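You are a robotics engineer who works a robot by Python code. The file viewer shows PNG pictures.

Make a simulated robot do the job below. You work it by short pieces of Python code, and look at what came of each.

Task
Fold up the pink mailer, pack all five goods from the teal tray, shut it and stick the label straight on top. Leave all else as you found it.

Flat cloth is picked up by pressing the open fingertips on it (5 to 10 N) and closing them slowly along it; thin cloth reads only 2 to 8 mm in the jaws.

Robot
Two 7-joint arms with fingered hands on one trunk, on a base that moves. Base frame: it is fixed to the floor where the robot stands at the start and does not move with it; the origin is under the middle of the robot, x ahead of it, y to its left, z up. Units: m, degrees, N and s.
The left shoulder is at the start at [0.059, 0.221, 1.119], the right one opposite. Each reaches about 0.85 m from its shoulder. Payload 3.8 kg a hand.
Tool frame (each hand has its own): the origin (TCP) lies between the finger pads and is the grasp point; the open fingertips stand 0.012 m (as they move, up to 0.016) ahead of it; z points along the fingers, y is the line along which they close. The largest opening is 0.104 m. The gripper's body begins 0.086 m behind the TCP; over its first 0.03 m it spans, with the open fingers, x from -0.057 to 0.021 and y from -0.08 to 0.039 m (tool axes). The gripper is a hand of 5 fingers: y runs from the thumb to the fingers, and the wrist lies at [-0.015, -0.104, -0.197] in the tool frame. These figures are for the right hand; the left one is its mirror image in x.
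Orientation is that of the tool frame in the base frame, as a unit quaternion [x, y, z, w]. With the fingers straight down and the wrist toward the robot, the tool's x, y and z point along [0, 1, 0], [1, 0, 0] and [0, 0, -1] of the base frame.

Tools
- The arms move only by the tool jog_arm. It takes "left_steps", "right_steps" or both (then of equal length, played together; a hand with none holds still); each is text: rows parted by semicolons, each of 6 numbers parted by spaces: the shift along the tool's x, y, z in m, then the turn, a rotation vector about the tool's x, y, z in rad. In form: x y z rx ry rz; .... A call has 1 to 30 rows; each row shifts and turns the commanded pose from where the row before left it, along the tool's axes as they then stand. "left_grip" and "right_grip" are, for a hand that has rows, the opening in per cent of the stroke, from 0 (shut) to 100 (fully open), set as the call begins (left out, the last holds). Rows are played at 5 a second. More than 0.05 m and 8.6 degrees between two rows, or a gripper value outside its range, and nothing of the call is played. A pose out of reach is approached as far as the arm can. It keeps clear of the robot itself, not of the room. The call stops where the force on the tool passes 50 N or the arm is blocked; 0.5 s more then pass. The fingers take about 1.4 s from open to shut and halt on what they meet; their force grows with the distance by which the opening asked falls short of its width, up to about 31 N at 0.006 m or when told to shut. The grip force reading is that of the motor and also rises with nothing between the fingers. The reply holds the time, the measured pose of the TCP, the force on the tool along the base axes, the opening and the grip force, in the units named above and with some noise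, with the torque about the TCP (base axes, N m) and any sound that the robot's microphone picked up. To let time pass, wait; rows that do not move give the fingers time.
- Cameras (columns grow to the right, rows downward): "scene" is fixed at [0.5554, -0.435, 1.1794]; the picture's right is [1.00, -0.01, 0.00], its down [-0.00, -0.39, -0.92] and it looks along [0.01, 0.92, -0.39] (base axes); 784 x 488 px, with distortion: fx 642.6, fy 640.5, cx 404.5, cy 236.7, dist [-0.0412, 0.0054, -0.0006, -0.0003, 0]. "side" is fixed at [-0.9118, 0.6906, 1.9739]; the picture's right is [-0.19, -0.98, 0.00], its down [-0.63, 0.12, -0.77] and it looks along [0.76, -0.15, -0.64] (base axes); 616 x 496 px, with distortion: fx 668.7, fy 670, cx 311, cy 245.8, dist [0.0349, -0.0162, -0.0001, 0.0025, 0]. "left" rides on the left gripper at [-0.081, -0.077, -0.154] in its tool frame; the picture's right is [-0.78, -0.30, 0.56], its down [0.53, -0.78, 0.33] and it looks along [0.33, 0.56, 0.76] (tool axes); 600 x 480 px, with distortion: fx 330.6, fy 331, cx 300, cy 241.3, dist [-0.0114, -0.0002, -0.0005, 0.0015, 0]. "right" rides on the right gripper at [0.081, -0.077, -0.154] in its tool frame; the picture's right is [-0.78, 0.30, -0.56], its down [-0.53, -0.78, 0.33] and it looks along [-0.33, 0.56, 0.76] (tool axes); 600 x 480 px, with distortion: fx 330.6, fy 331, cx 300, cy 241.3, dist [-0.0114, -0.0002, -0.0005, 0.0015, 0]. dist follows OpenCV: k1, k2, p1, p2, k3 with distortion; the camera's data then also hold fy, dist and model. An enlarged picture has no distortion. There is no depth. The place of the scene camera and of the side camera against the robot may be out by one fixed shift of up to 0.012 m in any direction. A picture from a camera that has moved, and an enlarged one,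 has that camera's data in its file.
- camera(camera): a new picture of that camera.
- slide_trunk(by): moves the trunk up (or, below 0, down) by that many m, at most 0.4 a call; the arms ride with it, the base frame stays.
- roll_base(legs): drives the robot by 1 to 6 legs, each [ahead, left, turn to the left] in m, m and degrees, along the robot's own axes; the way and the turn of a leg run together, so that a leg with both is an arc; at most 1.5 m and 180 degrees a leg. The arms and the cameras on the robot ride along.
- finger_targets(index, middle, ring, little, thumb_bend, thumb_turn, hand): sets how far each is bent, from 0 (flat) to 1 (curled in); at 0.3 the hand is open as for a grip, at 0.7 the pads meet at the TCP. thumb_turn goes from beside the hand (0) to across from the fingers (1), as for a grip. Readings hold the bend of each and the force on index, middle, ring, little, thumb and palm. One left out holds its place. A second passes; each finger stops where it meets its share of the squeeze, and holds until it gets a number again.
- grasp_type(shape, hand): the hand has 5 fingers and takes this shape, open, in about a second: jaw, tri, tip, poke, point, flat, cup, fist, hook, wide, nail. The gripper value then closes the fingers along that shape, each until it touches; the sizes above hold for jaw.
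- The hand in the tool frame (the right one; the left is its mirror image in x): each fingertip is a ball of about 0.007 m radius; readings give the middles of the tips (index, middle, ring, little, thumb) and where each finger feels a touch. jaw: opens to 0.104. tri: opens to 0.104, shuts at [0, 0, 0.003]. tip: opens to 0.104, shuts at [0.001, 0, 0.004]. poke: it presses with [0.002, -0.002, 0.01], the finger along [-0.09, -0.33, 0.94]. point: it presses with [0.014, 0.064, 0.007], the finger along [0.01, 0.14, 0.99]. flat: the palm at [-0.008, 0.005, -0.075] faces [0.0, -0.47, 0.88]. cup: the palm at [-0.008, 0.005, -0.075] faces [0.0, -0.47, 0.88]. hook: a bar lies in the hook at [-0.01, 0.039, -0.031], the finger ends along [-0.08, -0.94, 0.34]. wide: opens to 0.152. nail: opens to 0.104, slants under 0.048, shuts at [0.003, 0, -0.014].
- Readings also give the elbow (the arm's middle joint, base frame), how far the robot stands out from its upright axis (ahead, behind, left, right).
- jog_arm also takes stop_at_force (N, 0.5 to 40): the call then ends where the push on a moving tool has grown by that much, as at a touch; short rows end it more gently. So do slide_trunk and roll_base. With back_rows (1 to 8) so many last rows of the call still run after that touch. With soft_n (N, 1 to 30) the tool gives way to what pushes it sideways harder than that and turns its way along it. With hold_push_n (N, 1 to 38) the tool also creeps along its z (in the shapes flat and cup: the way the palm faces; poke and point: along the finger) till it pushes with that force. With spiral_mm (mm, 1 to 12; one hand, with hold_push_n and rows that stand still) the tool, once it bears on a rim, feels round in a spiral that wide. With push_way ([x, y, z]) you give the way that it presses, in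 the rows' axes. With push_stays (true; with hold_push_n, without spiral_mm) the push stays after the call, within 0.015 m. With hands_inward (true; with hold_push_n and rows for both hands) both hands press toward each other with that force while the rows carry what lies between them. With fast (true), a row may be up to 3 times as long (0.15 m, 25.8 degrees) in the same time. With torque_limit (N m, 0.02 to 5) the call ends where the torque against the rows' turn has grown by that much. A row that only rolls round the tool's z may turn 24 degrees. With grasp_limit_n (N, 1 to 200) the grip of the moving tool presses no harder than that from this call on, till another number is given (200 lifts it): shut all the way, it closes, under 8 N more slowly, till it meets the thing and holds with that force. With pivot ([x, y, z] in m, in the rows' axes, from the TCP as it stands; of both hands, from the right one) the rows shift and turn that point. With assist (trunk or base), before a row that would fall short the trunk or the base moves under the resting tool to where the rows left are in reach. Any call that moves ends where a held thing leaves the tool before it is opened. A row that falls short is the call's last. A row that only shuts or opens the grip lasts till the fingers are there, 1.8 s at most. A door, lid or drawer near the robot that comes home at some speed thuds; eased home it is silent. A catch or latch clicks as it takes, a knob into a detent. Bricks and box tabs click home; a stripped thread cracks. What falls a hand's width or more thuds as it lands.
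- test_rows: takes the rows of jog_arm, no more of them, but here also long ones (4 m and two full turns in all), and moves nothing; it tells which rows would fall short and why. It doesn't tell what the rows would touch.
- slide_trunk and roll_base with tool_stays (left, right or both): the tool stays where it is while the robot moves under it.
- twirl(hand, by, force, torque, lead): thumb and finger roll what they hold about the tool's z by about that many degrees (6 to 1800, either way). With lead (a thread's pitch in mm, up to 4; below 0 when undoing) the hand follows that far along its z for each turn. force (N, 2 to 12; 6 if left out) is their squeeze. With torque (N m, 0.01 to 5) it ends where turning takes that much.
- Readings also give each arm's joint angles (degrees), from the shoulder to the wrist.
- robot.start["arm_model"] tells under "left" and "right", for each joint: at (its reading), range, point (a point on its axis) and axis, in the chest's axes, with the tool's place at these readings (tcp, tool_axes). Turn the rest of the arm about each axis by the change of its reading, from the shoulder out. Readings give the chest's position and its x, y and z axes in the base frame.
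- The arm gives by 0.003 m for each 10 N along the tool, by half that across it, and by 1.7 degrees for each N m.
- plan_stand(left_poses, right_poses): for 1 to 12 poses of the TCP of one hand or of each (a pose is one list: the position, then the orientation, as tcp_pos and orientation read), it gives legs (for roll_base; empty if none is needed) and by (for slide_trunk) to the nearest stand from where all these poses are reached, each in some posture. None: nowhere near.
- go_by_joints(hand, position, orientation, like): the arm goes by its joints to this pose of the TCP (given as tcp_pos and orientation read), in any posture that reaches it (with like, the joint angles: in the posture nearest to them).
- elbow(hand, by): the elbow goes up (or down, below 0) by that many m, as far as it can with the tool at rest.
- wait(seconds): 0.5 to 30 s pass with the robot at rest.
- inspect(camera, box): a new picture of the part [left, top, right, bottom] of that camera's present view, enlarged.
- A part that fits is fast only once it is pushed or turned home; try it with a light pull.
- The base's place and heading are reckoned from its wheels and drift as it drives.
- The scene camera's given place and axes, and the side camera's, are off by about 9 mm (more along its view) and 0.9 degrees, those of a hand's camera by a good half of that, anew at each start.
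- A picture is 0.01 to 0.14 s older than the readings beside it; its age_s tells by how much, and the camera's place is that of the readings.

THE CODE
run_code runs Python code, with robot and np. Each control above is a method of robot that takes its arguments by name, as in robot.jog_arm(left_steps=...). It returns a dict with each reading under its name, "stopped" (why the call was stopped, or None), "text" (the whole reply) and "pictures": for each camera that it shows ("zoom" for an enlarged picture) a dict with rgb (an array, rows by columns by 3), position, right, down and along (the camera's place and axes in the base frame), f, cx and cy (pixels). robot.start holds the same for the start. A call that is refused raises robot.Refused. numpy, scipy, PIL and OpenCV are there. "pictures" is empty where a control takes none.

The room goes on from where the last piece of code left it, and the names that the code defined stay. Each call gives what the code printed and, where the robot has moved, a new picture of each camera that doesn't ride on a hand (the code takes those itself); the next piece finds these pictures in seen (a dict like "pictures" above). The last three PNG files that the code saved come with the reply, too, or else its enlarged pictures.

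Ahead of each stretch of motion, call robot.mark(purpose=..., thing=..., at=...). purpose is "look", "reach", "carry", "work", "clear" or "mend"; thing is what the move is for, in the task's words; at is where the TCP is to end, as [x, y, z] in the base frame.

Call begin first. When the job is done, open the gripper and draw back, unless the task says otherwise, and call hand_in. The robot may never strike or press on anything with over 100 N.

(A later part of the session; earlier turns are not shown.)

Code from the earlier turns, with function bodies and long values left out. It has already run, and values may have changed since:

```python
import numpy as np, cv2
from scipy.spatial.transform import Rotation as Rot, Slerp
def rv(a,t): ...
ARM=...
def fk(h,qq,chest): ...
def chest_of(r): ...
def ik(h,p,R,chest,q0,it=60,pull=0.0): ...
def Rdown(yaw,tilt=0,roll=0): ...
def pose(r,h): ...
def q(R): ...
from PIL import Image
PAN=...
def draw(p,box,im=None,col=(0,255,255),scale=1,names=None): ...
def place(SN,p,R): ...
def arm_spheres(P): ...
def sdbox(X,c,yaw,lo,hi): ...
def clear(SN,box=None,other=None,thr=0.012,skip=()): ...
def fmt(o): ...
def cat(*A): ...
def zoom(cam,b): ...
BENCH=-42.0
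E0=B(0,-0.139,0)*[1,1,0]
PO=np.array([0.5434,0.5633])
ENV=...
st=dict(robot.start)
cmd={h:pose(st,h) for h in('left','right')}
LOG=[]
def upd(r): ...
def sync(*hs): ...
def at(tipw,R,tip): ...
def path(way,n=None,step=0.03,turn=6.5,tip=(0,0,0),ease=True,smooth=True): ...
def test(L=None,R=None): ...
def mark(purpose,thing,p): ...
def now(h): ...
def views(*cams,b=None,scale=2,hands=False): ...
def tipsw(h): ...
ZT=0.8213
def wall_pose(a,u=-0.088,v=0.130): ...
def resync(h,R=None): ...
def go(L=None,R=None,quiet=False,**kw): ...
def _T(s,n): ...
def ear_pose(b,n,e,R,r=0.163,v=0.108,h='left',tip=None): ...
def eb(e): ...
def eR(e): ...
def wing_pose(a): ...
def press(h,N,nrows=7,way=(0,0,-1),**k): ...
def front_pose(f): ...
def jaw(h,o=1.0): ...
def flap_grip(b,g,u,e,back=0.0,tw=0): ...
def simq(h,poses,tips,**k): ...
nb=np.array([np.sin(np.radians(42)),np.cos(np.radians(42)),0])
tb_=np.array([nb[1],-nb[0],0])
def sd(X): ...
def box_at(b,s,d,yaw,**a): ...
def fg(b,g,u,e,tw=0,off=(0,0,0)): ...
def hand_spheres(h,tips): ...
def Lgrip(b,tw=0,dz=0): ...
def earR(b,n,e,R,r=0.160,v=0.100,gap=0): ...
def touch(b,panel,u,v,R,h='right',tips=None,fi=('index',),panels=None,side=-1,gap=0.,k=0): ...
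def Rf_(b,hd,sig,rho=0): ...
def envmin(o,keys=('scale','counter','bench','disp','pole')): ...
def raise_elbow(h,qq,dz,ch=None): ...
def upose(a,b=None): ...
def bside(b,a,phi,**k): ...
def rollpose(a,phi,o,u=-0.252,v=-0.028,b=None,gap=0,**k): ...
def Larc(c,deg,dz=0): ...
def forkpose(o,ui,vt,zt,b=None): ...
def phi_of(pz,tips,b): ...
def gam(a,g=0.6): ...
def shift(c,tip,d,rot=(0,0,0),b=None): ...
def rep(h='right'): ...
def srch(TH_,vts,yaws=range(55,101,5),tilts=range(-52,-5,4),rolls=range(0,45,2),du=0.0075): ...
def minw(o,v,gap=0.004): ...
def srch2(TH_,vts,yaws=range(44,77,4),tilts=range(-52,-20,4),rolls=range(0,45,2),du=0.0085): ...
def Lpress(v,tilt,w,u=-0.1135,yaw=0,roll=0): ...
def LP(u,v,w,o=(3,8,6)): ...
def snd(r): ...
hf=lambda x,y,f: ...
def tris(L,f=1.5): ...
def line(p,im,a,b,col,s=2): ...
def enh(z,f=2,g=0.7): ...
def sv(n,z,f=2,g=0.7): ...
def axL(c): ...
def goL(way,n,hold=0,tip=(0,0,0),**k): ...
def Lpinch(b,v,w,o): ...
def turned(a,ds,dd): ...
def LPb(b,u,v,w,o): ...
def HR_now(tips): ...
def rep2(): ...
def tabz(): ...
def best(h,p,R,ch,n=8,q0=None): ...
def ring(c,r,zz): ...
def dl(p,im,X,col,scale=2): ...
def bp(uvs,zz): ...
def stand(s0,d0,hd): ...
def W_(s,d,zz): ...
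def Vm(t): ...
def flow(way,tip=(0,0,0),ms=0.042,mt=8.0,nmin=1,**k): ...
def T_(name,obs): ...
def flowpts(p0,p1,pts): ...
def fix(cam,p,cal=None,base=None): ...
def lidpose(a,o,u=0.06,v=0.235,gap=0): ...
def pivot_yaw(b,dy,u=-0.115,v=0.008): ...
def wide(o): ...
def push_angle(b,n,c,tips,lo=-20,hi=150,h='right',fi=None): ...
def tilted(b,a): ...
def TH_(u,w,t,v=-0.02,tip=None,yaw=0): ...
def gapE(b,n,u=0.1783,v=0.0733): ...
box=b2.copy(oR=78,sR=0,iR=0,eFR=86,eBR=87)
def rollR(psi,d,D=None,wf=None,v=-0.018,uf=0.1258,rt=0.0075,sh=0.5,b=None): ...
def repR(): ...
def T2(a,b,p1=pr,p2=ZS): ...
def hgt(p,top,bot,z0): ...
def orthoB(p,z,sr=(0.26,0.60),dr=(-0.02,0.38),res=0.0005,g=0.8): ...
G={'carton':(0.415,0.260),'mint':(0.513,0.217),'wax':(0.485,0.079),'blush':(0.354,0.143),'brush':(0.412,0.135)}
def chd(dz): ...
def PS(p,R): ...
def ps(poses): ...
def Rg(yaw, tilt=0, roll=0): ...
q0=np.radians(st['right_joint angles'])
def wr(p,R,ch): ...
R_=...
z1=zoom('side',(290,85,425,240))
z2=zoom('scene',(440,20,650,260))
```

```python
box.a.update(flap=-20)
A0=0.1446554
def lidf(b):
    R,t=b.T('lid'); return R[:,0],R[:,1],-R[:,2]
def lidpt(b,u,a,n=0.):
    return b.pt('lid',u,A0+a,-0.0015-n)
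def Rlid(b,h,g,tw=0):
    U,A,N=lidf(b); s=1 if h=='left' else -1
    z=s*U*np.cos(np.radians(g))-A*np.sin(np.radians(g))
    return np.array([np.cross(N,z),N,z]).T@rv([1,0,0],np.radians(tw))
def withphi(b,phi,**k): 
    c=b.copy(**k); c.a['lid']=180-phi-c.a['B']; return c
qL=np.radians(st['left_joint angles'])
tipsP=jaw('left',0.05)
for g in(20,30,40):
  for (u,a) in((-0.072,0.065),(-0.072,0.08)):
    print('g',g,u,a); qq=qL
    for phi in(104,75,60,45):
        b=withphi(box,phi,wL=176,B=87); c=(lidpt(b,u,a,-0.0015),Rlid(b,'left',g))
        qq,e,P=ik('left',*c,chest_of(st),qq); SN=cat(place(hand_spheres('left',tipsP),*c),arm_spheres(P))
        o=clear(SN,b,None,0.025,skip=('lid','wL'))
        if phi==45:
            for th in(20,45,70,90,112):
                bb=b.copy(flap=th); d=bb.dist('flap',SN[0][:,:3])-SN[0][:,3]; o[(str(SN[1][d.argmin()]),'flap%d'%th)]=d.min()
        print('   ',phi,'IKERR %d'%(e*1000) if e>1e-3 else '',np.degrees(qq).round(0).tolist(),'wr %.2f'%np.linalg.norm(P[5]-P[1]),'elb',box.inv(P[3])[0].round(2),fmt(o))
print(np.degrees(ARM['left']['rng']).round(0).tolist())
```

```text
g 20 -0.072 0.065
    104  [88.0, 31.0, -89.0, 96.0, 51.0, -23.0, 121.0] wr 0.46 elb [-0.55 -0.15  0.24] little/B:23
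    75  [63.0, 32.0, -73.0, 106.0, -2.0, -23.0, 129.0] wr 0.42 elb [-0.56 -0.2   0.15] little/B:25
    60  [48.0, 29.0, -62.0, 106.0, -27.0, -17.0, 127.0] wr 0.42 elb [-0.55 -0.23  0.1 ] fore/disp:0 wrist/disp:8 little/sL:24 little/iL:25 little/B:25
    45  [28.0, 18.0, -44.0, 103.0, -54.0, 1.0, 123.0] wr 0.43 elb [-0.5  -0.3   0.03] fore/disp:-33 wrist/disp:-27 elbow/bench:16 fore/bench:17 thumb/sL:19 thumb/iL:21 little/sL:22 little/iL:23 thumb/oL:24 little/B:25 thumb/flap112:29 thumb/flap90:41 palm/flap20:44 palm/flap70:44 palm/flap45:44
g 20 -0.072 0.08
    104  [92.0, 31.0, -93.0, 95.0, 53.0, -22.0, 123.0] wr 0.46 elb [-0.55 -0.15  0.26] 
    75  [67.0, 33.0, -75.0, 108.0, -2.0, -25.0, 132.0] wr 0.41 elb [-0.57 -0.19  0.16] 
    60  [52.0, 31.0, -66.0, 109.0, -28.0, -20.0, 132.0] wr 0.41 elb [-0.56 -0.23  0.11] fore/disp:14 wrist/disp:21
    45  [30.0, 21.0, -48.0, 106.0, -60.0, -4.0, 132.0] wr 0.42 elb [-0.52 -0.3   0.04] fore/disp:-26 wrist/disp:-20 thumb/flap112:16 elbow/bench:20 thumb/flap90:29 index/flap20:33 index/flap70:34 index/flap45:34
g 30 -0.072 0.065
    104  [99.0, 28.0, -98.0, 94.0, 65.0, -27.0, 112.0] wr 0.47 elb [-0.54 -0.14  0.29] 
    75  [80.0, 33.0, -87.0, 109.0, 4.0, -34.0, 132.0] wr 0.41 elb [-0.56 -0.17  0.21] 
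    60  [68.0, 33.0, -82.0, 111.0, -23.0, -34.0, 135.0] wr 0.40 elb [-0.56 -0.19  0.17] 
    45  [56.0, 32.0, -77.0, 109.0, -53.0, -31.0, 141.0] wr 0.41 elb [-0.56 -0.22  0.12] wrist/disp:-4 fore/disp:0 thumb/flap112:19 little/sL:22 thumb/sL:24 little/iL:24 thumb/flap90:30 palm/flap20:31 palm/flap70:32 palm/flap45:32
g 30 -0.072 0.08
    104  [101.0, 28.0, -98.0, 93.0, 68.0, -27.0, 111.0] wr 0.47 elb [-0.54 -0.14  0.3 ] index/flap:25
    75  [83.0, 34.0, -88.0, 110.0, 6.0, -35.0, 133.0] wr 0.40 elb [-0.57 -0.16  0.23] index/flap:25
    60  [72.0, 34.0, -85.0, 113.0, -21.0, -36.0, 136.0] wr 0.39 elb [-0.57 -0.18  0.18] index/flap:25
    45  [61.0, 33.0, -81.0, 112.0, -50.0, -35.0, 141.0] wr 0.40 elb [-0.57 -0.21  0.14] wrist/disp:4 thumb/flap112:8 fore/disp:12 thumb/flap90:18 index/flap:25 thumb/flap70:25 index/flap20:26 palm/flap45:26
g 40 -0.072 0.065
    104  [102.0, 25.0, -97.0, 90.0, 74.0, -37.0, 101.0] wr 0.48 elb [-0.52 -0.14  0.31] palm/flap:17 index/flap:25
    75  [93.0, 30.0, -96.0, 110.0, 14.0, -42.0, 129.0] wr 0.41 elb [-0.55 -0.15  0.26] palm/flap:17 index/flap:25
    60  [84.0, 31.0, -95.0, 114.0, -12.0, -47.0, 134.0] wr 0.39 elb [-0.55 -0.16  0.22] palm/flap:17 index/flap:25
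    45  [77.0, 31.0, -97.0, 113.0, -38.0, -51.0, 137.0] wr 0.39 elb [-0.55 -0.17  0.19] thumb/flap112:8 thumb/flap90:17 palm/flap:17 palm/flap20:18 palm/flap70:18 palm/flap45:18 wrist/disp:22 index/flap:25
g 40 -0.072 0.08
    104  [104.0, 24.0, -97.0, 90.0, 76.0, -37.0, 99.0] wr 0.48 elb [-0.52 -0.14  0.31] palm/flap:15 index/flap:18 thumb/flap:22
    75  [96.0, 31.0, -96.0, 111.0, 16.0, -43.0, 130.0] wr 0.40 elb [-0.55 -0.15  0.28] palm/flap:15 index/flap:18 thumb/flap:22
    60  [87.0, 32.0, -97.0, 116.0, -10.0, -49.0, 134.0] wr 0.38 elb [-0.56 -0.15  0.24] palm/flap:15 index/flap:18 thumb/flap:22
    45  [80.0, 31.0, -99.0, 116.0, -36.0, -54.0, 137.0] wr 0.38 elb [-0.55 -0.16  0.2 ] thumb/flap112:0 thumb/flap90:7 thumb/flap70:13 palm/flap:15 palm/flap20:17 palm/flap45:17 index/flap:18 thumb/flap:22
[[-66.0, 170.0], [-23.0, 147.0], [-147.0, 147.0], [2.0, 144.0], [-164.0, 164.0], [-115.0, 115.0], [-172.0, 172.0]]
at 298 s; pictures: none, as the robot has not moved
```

```python
def qs_wing(b,h,poses,tips,wing,state=None,ratio=0.6,fi=None,verbose=True,rigid=False):
    # frictionless quasi-static: least crease energy without penetration, moving on from the last state
    HSx=hand_spheres(h,tips) if not isinstance(tips,list) else None
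    w0,l0=b.a[wing],b.a['lid']; w,l=state or (w0,l0); out=[]
    fine=[]; 
    for i,c in enumerate(poses):
        sub=[c] if i==0 else path([poses[i-1],c],n=4,ease=False)
        for cc in sub:
            S,N=place(HSx or hand_spheres(h,tips[i]),*cc); keep=np.isin(N,['thumb','index','middle','ring','little','palm']); S=S[keep]; N=N[keep]
            for it in range(6):
                cand=[]
                for dw in(-3,-1,0,1,3,6):
                    for dl in((0,) if rigid else(-2,-0.7,0,0.7,2)):
                        bb=b.copy(**{wing:w+dw,'lid':l+dl}); d=np.minimum(bb.dist(wing,S[:,:3]),bb.dist('lid',S[:,:3]))-S[:,3]
                        cand.append((ratio*(w+dw-w0)**2+(l+dl-l0)**2+2e3*(np.minimum(d*1000,0)**2).sum(),dw,dl))
                _,dw,dl=min(cand); w+=dw; l+=dl
                if dw==0 and dl==0: break
        bb=b.copy(**{wing:w,'lid':l}); d=bb.dist(wing,S[:,:3])-S[:,3]; k=d.argmin(); R,t=bb.T(wing); L=(S[k,:3]-t)@R
        out.append(bb)
        if verbose: print('  %d wing %.0f lid %+.0f %s gap %.1f at b=%.0f a=%.0f side %.0f'%(i,w,l-l0,N[k],d[k]*1000,(abs(L[0])-0.107)*1000,(L[1]-A0)*1000,L[2]*1000))
    return out
tipsO=jaw('left',0.5); TT=tipsO[4]; print(tipsO.round(3))
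def Lw(b,du,n,a,g,tw=0): return at(lidpt(b,-0.107+du,a,n),Rlid(b,'left',g,tw),TT)
way=[Lw(box,-0.042,0.042,0.045,25),Lw(box,-0.042,0.01,0.043,25),Lw(box,-0.036,-0.030,0.045,27),Lw(box,-0.018,-0.050,0.052,31),Lw(box,0.008,-0.046,0.060,36),Lw(box,0.032,-0.034,0.063,40)]
SW=path(way,n=14,tip=TT,ease=False); SW=[way[0]]+SW
print('free'); bs=qs_wing(box,'left',SW,tipsO,'wL')
print('rigid'); bs2=qs_wing(box,'left',SW,tipsO,'wL',rigid=True)
o,qq=simq('left',SW,tipsO,box=bs,other=now('right'),thr=0.025,skip=('wL',),every=2)
```

```text
[[-0.006  0.033  0.008]
 [ 0.011  0.033  0.008]
 [ 0.028  0.034  0.004]
 [ 0.042  0.034 -0.012]
 [-0.    -0.034  0.007]]
free
  0 wing -17 lid +0 thumb gap 3.2 at b=70 a=56 side -15
  1 wing -11 lid +1 thumb gap -0.0 at b=67 a=54 side -12
  2 wing -6 lid +7 thumb gap 0.1 at b=65 a=52 side -13
  3 wing 2 lid +10 thumb gap 0.0 at b=62 a=53 side -13
  4 wing 8 lid +16 thumb gap -0.0 at b=61 a=55 side -13
  5 wing 15 lid +20 thumb gap 0.0 at b=60 a=58 side -13
  6 wing 21 lid +25 thumb gap -0.0 at b=37 a=50 side -10
  7 wing 19 lid +35 thumb gap -0.0 at b=31 a=56 side -10
  8 wing 20 lid +42 thumb gap -0.1 at b=23 a=64 side -10
  9 wing 4 lid +51 thumb gap -0.0 at b=18 a=70 side -10
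  10 wing -6 lid +51 thumb gap -0.1 at b=11 a=74 side -10
  11 wing -9 lid +47 thumb gap -0.1 at b=19 a=90 side -13
  12 wing -13 lid +43 thumb gap -0.0 at b=9 a=90 side -13
  13 wing -17 lid +40 thumb gap 1.6 at b=-0 a=89 side -15
  14 wing -17 lid +36 palm gap 4.3 at b=91 a=112 side -11
rigid
  0 wing -17 lid +0 thumb gap 3.2 at b=70 a=56 side -15
  1 wing -9 lid +0 thumb gap 0.8 at b=66 a=55 side -13
  2 wing 1 lid +0 thumb gap 0.6 at b=63 a=54 side -14
  3 wing 11 lid +0 thumb gap 0.3 at b=61 a=54 side -13
  4 wing 22 lid +0 thumb gap 0.7 at b=62 a=54 side -14
  5 wing 33 lid +0 thumb gap 0.2 at b=42 a=43 side -11
  6 wing 46 lid +0 thumb gap 0.3 at b=44 a=44 side -11
  7 wing 58 lid +0 thumb gap -0.1 at b=45 a=46 side -10
  8 wing 72 lid +0 thumb gap 0.5 at b=47 a=49 side -11
  9 wing 82 lid +0 thumb gap 0.5 at b=50 a=52 side -11
  10 wing 92 lid +0 thumb gap 0.6 at b=50 a=55 side -11
  11 wing 106 lid +0 thumb gap 0.1 at b=46 a=59 side -11
  12 wing 120 lid +0 thumb gap -0.2 at b=43 a=60 side -10
  13 wing 135 lid +0 thumb gap 0.4 at b=43 a=62 side -11
  14 wing 148 lid +0 thumb gap -0.2 at b=44 a=63 side -10
   0  palm/pole:11 little/pole:24 
   2  palm/pole:24 
   8  thumb/lid:18 
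   10  thumb/lid:5 
   12  thumb/lid:0 
   14  thumb/lid:0 ('q', [111.0, 23.0, -109.0, 90.0, 83.0, -29.0, 100.0], 'elb', [-0.52, -0.14, 0.35])
at 298 s; pictures: none, as the robot has not moved
```

```python
pR,RR=pose(st,'right'); Rc_=cmd['right'][1]
up=(pR+[0,0,0.072]+box.R@np.array([0.0,0,0]),Rc_)
mark('clear','pink mailer',up[0])
r=go(R=[(cmd['right'][0]+[0,0,0.005],Rc_),(pR+[0,0,-0.001],Rc_)],quiet=True); print(st['right_wrist_force'],r['stopped']); snd(r)
c0=cmd['right']
r=go(R=[c0,(c0[0]+[0,0,0.002],Rc_)]+path([(c0[0]+[0,0,0.002],Rc_),up],n=4),right_grip=22); snd(r)
z=zoom('left',(150,40,290,190)); sv('a.png',z,2,0.6)
V=views('right',b=box)
```

```text
[2.2, -1.4, 17.1] None
t 303.3 stopped: None
  left {'tcp_pos': [0.5263, 0.3097, 0.8564], 'wrist_force': [-1.5, 2.5, 20.9], 'torque': [0.01, 0.08, -0.01], 'width': 0.0018, 'finger forces': [17.7, 9.1, 1.5, 0.0, 31.6, 0.0]}
  right {'tcp_pos': [0.6591, 0.1296, 0.918], 'wrist_force': [0.1, -0.4, 1.1], 'torque': [0.03, 0.0, 0.02], 'width': 0.0322, 'finger forces': [0.0, 0.0, 0.1, 0.0, 0.0, 0.1]}
  + left_still pressing with 20
  + left_touch [[-0.0056, -0.0014, 0.0034], [0.0081, -0.0023, 0.0032], [0.0262, -0.0046, -0.0003], None, [-0.0008, -0.0106, 0.0021]]
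  + right joints allow a turn about the tool's z of [230.0, -110.0]
  err right [ 0.5 -3.7 -7.6] 0.2 elbow [0.5632, -0.1316, 1.1488] [110.3, 59.0, -103.7, 111.8, -110.2, 111.1, -43.3]
at 303 s; pictures: scene, side, a.png, v_right.png
```

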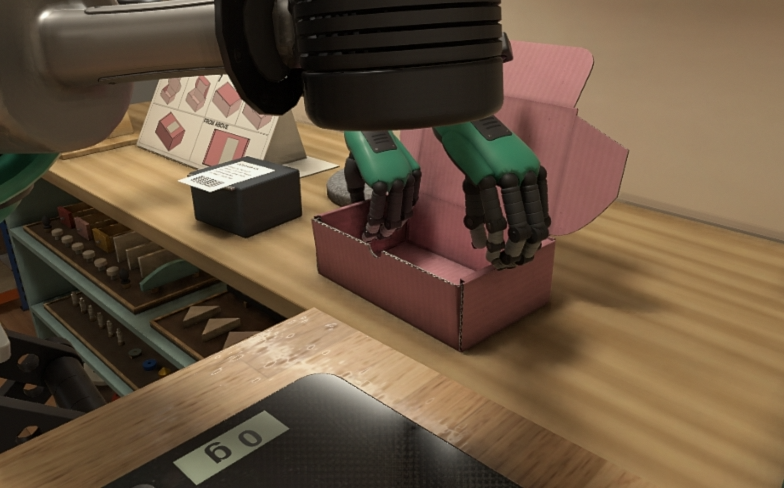

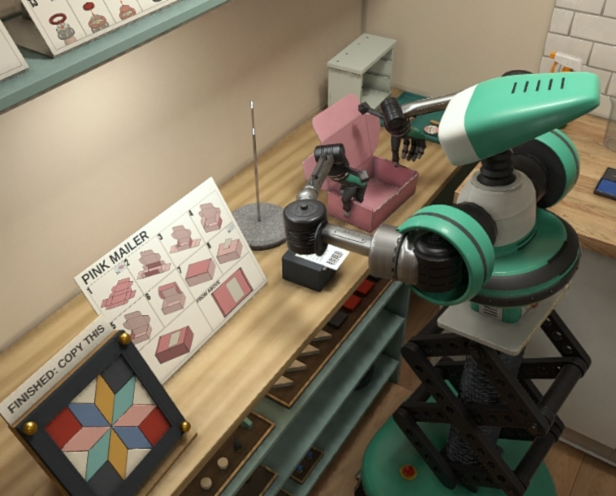

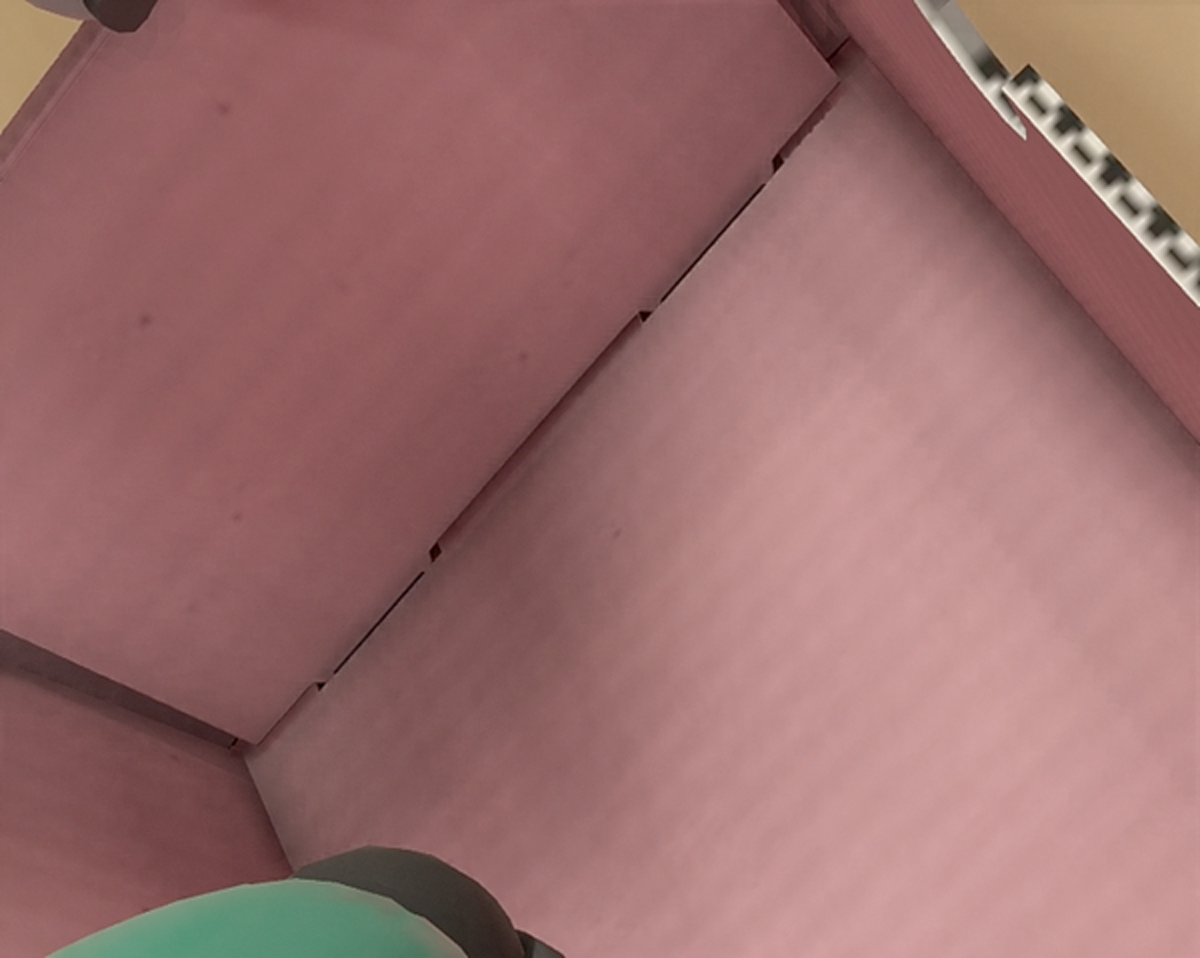

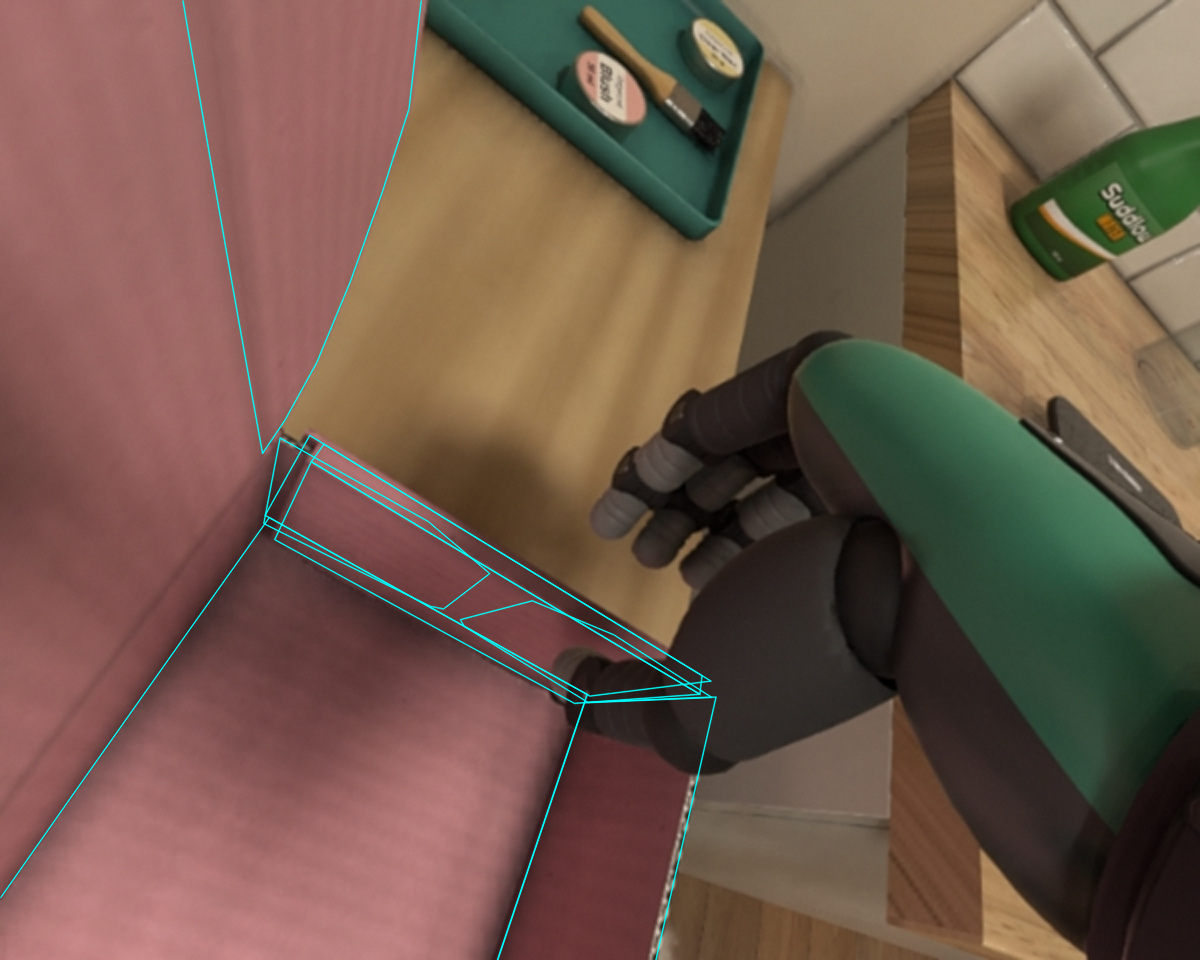

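```python
sync('right')
ZR2=zoom('right',(250,0,400,125)); sv('a.png',ZR2,2,0.7)
Image.fromarray(np.hstack([orthoB(ZR2,0.845),orthoB(ZR2,0.834)])).save('b.png')
```

```text
at 303 s; pictures: a.png, b.png
```

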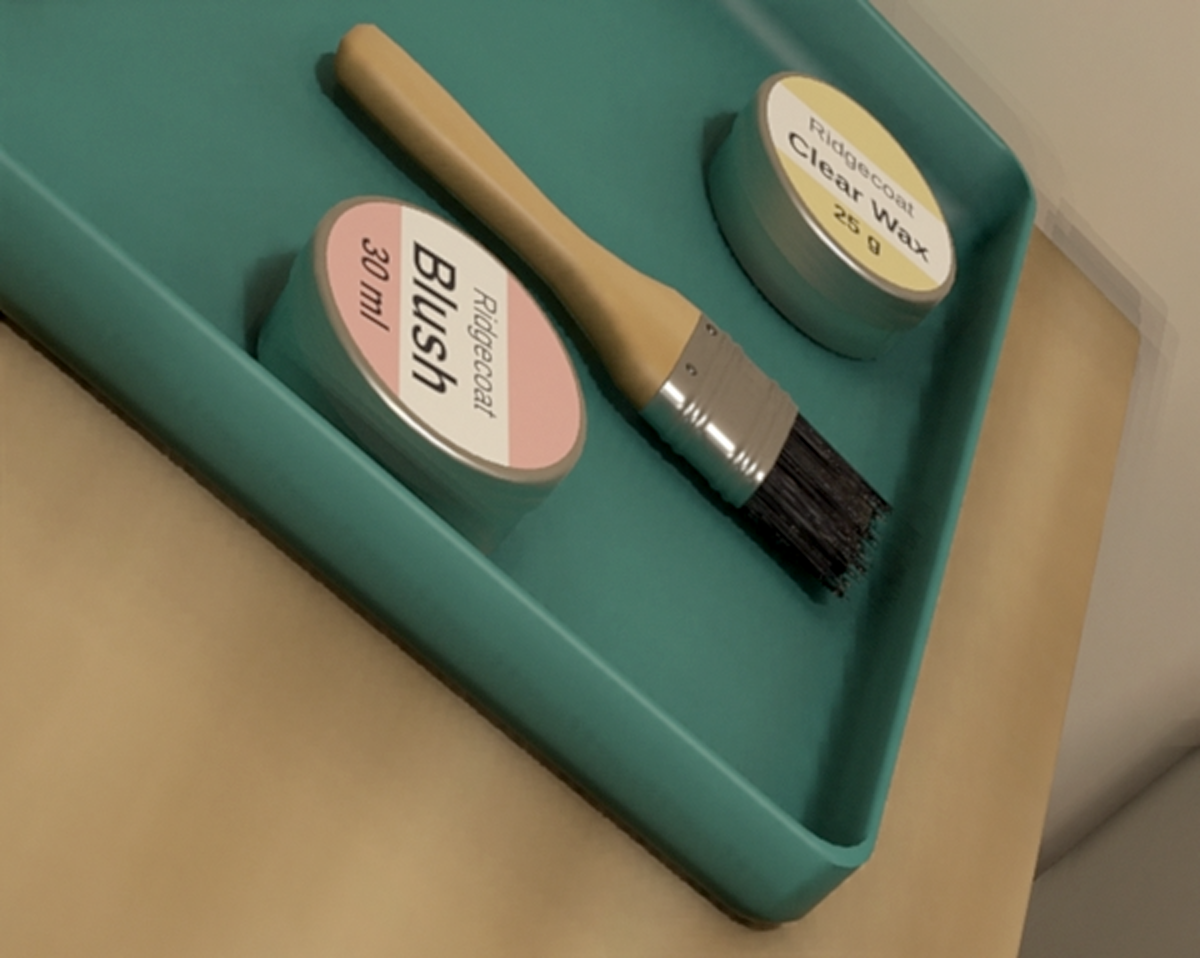

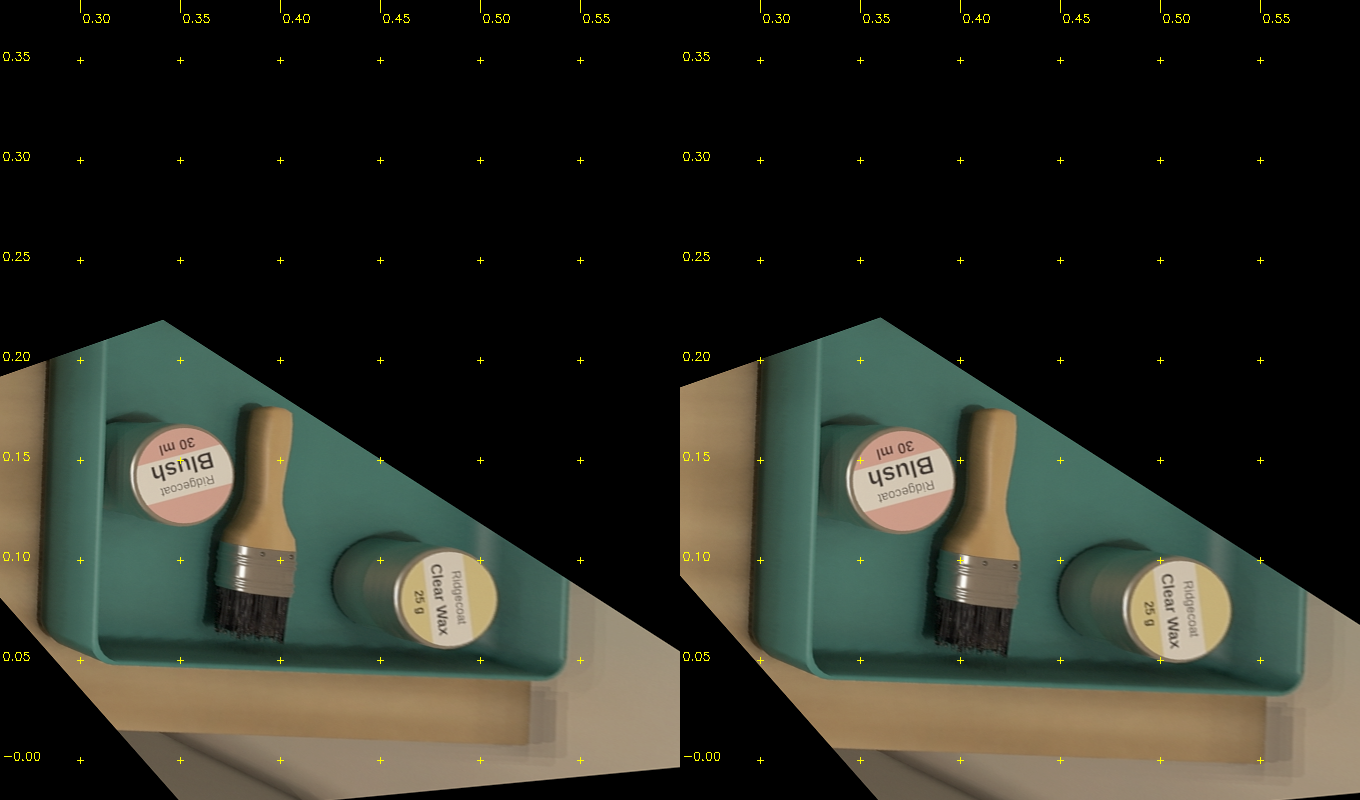

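```python
G.update(wax=(0.484,0.081),blush=(0.3515,0.1425),brush=(0.413,0.14))
ZF=0.8235
ENV['wall2']=lambda X:sdbox(X,E0,BENCH,[0.59,-1.5,0],[1,1,2])
def rimd(X):
    return np.min([sdbox(X,E0,BENCH,lo,hi) for lo,hi in(([0.309,0.045,0.8],[0.316,0.345,0.845]),([0.540,0.04,0.8],[0.552,0.34,0.845]),([0.309,0.040,0.8],[0.552,0.050,0.845]),([0.309,0.336,0.8],[0.552,0.345,0.845]))],axis=0)
ENV['tray']=rimd
ENV['shelf']=lambda X:sdbox(X,E0,BENCH,[0.30,0.36,0],[0.59,0.55,1.05])
pL,RL=pose(st,'left')
Lwait=Lw(box,-0.105,-0.045,0.085,45)
print(box.inv(Lwait[0]))
tips3=jaw('left',0.3)
wayL=[(pL,RL),(pL+[0,0,0.06],RL),(box.P(-0.16,0.02,0.125),Slerp([0,1],Rot.from_matrix([RL,Lwait[1]]))(0.45).as_matrix()),Lwait]
PL=flow(wayL); print(len(PL))
o,qq=simq('left',PL,tips3,box=box,thr=0.025)
print('approach'); 
AP=flow([Lwait,Lw(box,-0.095,0.025,0.075,45),Lw(box,-0.045,0.04,0.065,45)],tip=TT,ms=0.02)
o,qq=simq('left',AP,tipsO,box=box,thr=0.03,q0=qq)
hov=(W_(0.470,0.075,0.90),Rg(12,3,0))
PR=flow([cmd['right'],(W_(0.20,0.085,0.945),Rg(3,3,0)),hov]); print(len(PR))
o,qR=simq('right',PR,jaw('right',0.8),box=box,thr=0.025)
o,qR=simq('right',[(W_(0.484,0.081,0.836),Rg(12,3,0))],jaw('right',0.68),box=box,thr=0.025,q0=qR)
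test(PL,PR)
```

```text
[[-0.2166  0.0912  0.1626]]
20
   0  thumb/oL:3 thumb/eBL:7 thumb/sL:10 thumb/eFL:10 thumb/iL:12 index/iL:15 middle/iL:17 ring/iL:20 index/eFL:21 middle/eBL:23 index/eBL:24 little/iL:24 index/oL:25 
   1  thumb/oL:4 thumb/sL:5 thumb/iL:12 thumb/eBL:14 index/iL:15 middle/iL:17 thumb/eFL:18 index/sL:18 ring/iL:20 middle/sL:20 index/eFL:23 ring/sL:23 middle/eBL:24 index/oL:25 
   2  thumb/sL:11 thumb/oL:12 index/iL:17 thumb/iL:18 middle/iL:18 index/sL:19 middle/sL:21 ring/iL:22 thumb/eBL:24 ring/sL:24 
   3  thumb/sL:17 thumb/oL:18 middle/iL:18 index/iL:19 middle/sL:20 index/sL:21 ring/iL:21 thumb/iL:23 ring/sL:23 
   4  middle/iL:18 middle/sL:18 ring/iL:20 ring/sL:20 index/iL:20 index/sL:21 thumb/sL:23 thumb/oL:24 
   5  middle/sL:17 ring/sL:17 middle/iL:18 ring/iL:19 index/sL:21 index/iL:22 ring/eBL:23 middle/oL:24 ring/oL:24 
   6  middle/sL:17 ring/sL:18 middle/iL:20 ring/iL:21 index/sL:21 little/wL:22 little/lid:22 middle/oL:23 ring/oL:23 index/iL:24 ring/eBL:24 
   7  little/wL:21 middle/sL:22 ring/sL:23 middle/oL:25 little/lid:25 
   8  little/wL:21 
   9  little/wL:21 ring/wL:23 
   10  ring/wL:20 little/wL:21 
   11  ring/wL:18 middle/wL:22 
   12  middle/wL:18 ring/wL:21 
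   13  middle/wL:19 
   14  middle/wL:23 
   19   ('q', [102.0, 47.0, -91.0, 100.0, 88.0, -45.0, 78.0], 'elb', [-0.62, -0.19, 0.31])
approach
   0  middle/pole:15 ring/pole:18 palm/pole:18 index/pole:21 little/pole:25 
   1  middle/pole:-1 palm/pole:1 ring/pole:1 little/pole:7 index/pole:8 
   2  palm/pole:-16 ring/pole:-14 middle/pole:-9 little/pole:-8 index/pole:7 
   3  palm/pole:-18 little/pole:-13 ring/pole:-6 middle/pole:7 thumb/pole:21 index/pole:22 thumb/wL:24 
   4  palm/pole:-17 little/pole:-6 ring/pole:10 thumb/wL:14 wrist/pole:18 middle/pole:24 thumb/pole:25 
   5  palm/pole:-4 thumb/wL:7 little/pole:10 wrist/pole:13 ring/pole:25 
   6  thumb/wL:1 palm/pole:10 wrist/pole:15 little/pole:26 ('q', [97.0, 27.0, -91.0, 74.0, 92.0, -42.0, 68.0], 'elb', [-0.53, -0.14, 0.29])
14
   0  thumb/iR:20 thumb/sR:21 
   1  thumb/sR:15 thumb/iR:18 thumb/oR:19 thumb/eFR:23 
   13   ('q', [107.0, 73.0, -110.0, 49.0, -113.0, 56.0, -123.0], 'elb', [0.28, -0.33, 0.31])
   0  ring/tray:-2 middle/tray:-1 thumb/bench:-1 little/tray:-1 middle/bench:2 index/bench:3 ring/bench:6 index/tray:8 thumb/tray:13 little/bench:23 ('q', [95.0, 64.0, -111.0, 33.0, -102.0, 46.0, -127.0], 'elb', [0.26, -0.29, 0.28])
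every row is in reach
left fingertips at the last pose, as now bent (base frame): [[0.526, 0.45, 0.981], [0.516, 0.456, 0.972], [0.503, 0.463, 0.963], [0.49, 0.477, 0.961], [0.51, 0.439, 0.983]]
right fingertips at the last pose, as now bent (base frame): [[0.992, -0.196, 0.898], [0.982, -0.21, 0.898], [0.975, -0.225, 0.901], [0.969, -0.238, 0.914], [0.947, -0.178, 0.896]]
at 303 s; pictures: scene, side
```

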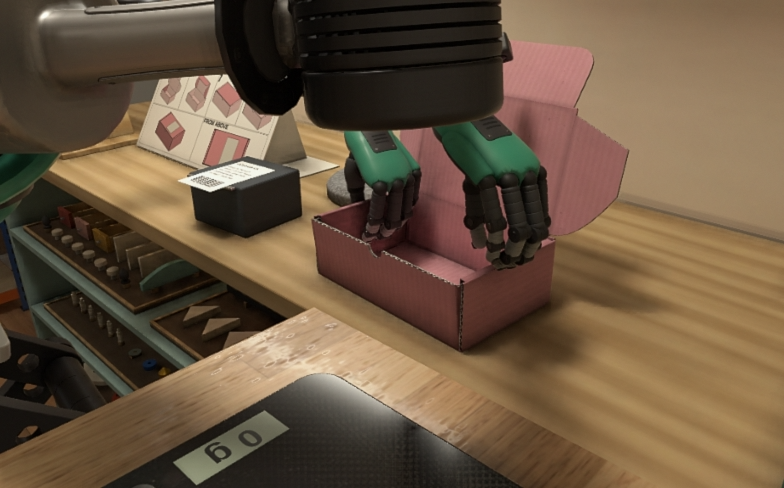

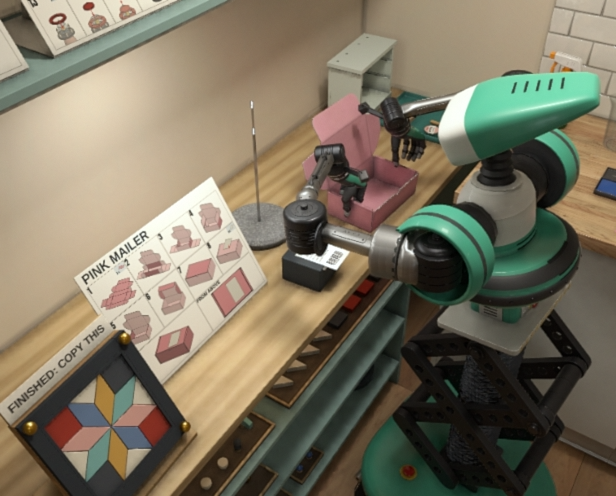

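```python
Lwait=Lw(box,-0.060,-0.060,0.150,55)
wayL=[(pL+[0,0,0.001],RL),(pL+[0,0,0.062],RL),(box.P(-0.15,0.02,0.15),Slerp([0,1],Rot.from_matrix([RL,Lwait[1]]))(0.45).as_matrix()),Lwait]
PL=flow(wayL); print(len(PL),box.inv(Lwait[0]))
o,qq=simq('left',PL,tips3,box=box,thr=0.02,every=2); print(envmin(o))
hov=(W_(0.470,0.075,0.895),Rg(20,2,0))
PR=flow([cmd['right'],(W_(0.10,0.095,0.945),Rg(0,2,0)),(W_(0.33,0.075,0.935),Rg(12,2,0)),hov],nmin=len(PL))
o,qR=simq('right',PR,jaw('right',1.0),box=box,thr=0.02); print(envmin(o))
```

```text
20 [[-0.1707  0.0931  0.23  ]]
   0  thumb/oL:3 thumb/eBL:7 thumb/sL:10 thumb/eFL:10 thumb/iL:12 index/iL:15 middle/iL:17 
   2  thumb/sL:13 thumb/oL:14 index/iL:17 middle/iL:18 thumb/iL:19 index/sL:20 
   19   ('q', [112.0, 33.0, -90.0, 91.0, 92.0, -60.0, 78.0], 'elb', [-0.56, -0.16, 0.36])
{'scale': 314, 'counter': 240, 'bench': 42, 'disp': 129, 'pole': 50}
   19   ('q', [107.0, 74.0, -110.0, 48.0, -107.0, 52.0, -134.0], 'elb', [0.28, -0.33, 0.3])
{'scale': 140, 'counter': 119, 'bench': 62, 'disp': 339, 'pole': 329}
at 303 s; pictures: none, as the robot has not moved
```

```python
robot.mark(purpose='reach',thing='wax tin from the teal tray',at=[round(float(x),4) for x in W_(0.484,0.081,0.8415)])
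r=upd(robot.grasp_type(shape='tri',hand='right')); TRI=np.array(st['right_fingertips']); print(TRI,st['right_bend'])
resync('left'); pL,RL=pose(st,'left'); print(cmd['left'][0]-pL)
r=go(L=[(pL+[0,0,0.001],cmd['left'][1])],quiet=True); print(st['left_wrist_force'],r['stopped'])
cL=cmd['left']
wayL=[cL,(pL+[0,0,0.062],cL[1]),(box.P(-0.15,0.02,0.15),Slerp([0,1],Rot.from_matrix([RL,Lwait[1]]))(0.45).as_matrix()),Lwait]
PL=[cL,cL]+flow(wayL)
PR=flow([cmd['right'],(W_(0.10,0.095,0.945),Rg(0,2,0)),(W_(0.33,0.075,0.935),Rg(12,2,0)),hov],nmin=len(PL))
r=go(PL,PR,left_grip=30,right_grip=70); snd(r)
print(np.array(st['right_fingertips']),st['right_bend'])
V=views('right',b=None)
z=zoom('scene',(300,180,570,360)); sv('a.png',z,2,0.6)
```

```text
[[ 0.0084  0.054   0.0044]
 [-0.0087  0.0578  0.0046]
 [-0.0246 -0.0083 -0.0514]
 [-0.0358 -0.0089 -0.0587]
 [ 0.0004 -0.0592  0.0018]] [0.33, 0.31, 0.93, 0.94, 0.34, 0.98]
[-0.    -0.    -0.006]
[2.5, -0.8, 8.5] None
t 310.9 stopped: None
  left {'tcp_pos': [0.5488, 0.417, 1.0491], 'wrist_force': [-1.1, 0.4, -0.3], 'torque': [-0.01, -0.03, -0.03], 'width': 0.0299, 'finger forces': [0.0, 0.0, 0.1, 0.0, 0.0, 0.1]}
  right {'tcp_pos': [0.9695, -0.1903, 0.8938], 'wrist_force': [0.6, -0.5, 0.1], 'torque': [0.01, 0.01, 0.03], 'width': 0.073, 'finger forces': [0.0, 0.0, 0.0, 0.1, 0.0, 0.0]}
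  + left joints allow a turn about the tool's z of [130.0, -90.0]
  + right joints allow a turn about the tool's z of [30.0, -20.0]
  err left [-3.6 -0.8 -5.2] 0.1 elbow [0.1035, 0.5489, 1.176] [109.8, 34.2, -87.9, 92.2, 89.8, -60.2, 78.3]
  err right [ 1.8 -0.1 -1.2] 0.4 elbow [0.5378, -0.2034, 1.1274] [101.8, 74.3, -102.8, 47.5, -109.1, 51.9, -134.6]
[[ 0.0091  0.043   0.0043]
 [-0.0092  0.0438  0.0044]
 [-0.0253 -0.007  -0.0555]
 [-0.0355 -0.0076 -0.0622]
 [-0.0003 -0.0445  0.0031]] [0.42, 0.42, 0.95, 0.96, 0.42, 0.99]
at 311 s; pictures: scene, side, v_right.png, a.png
```

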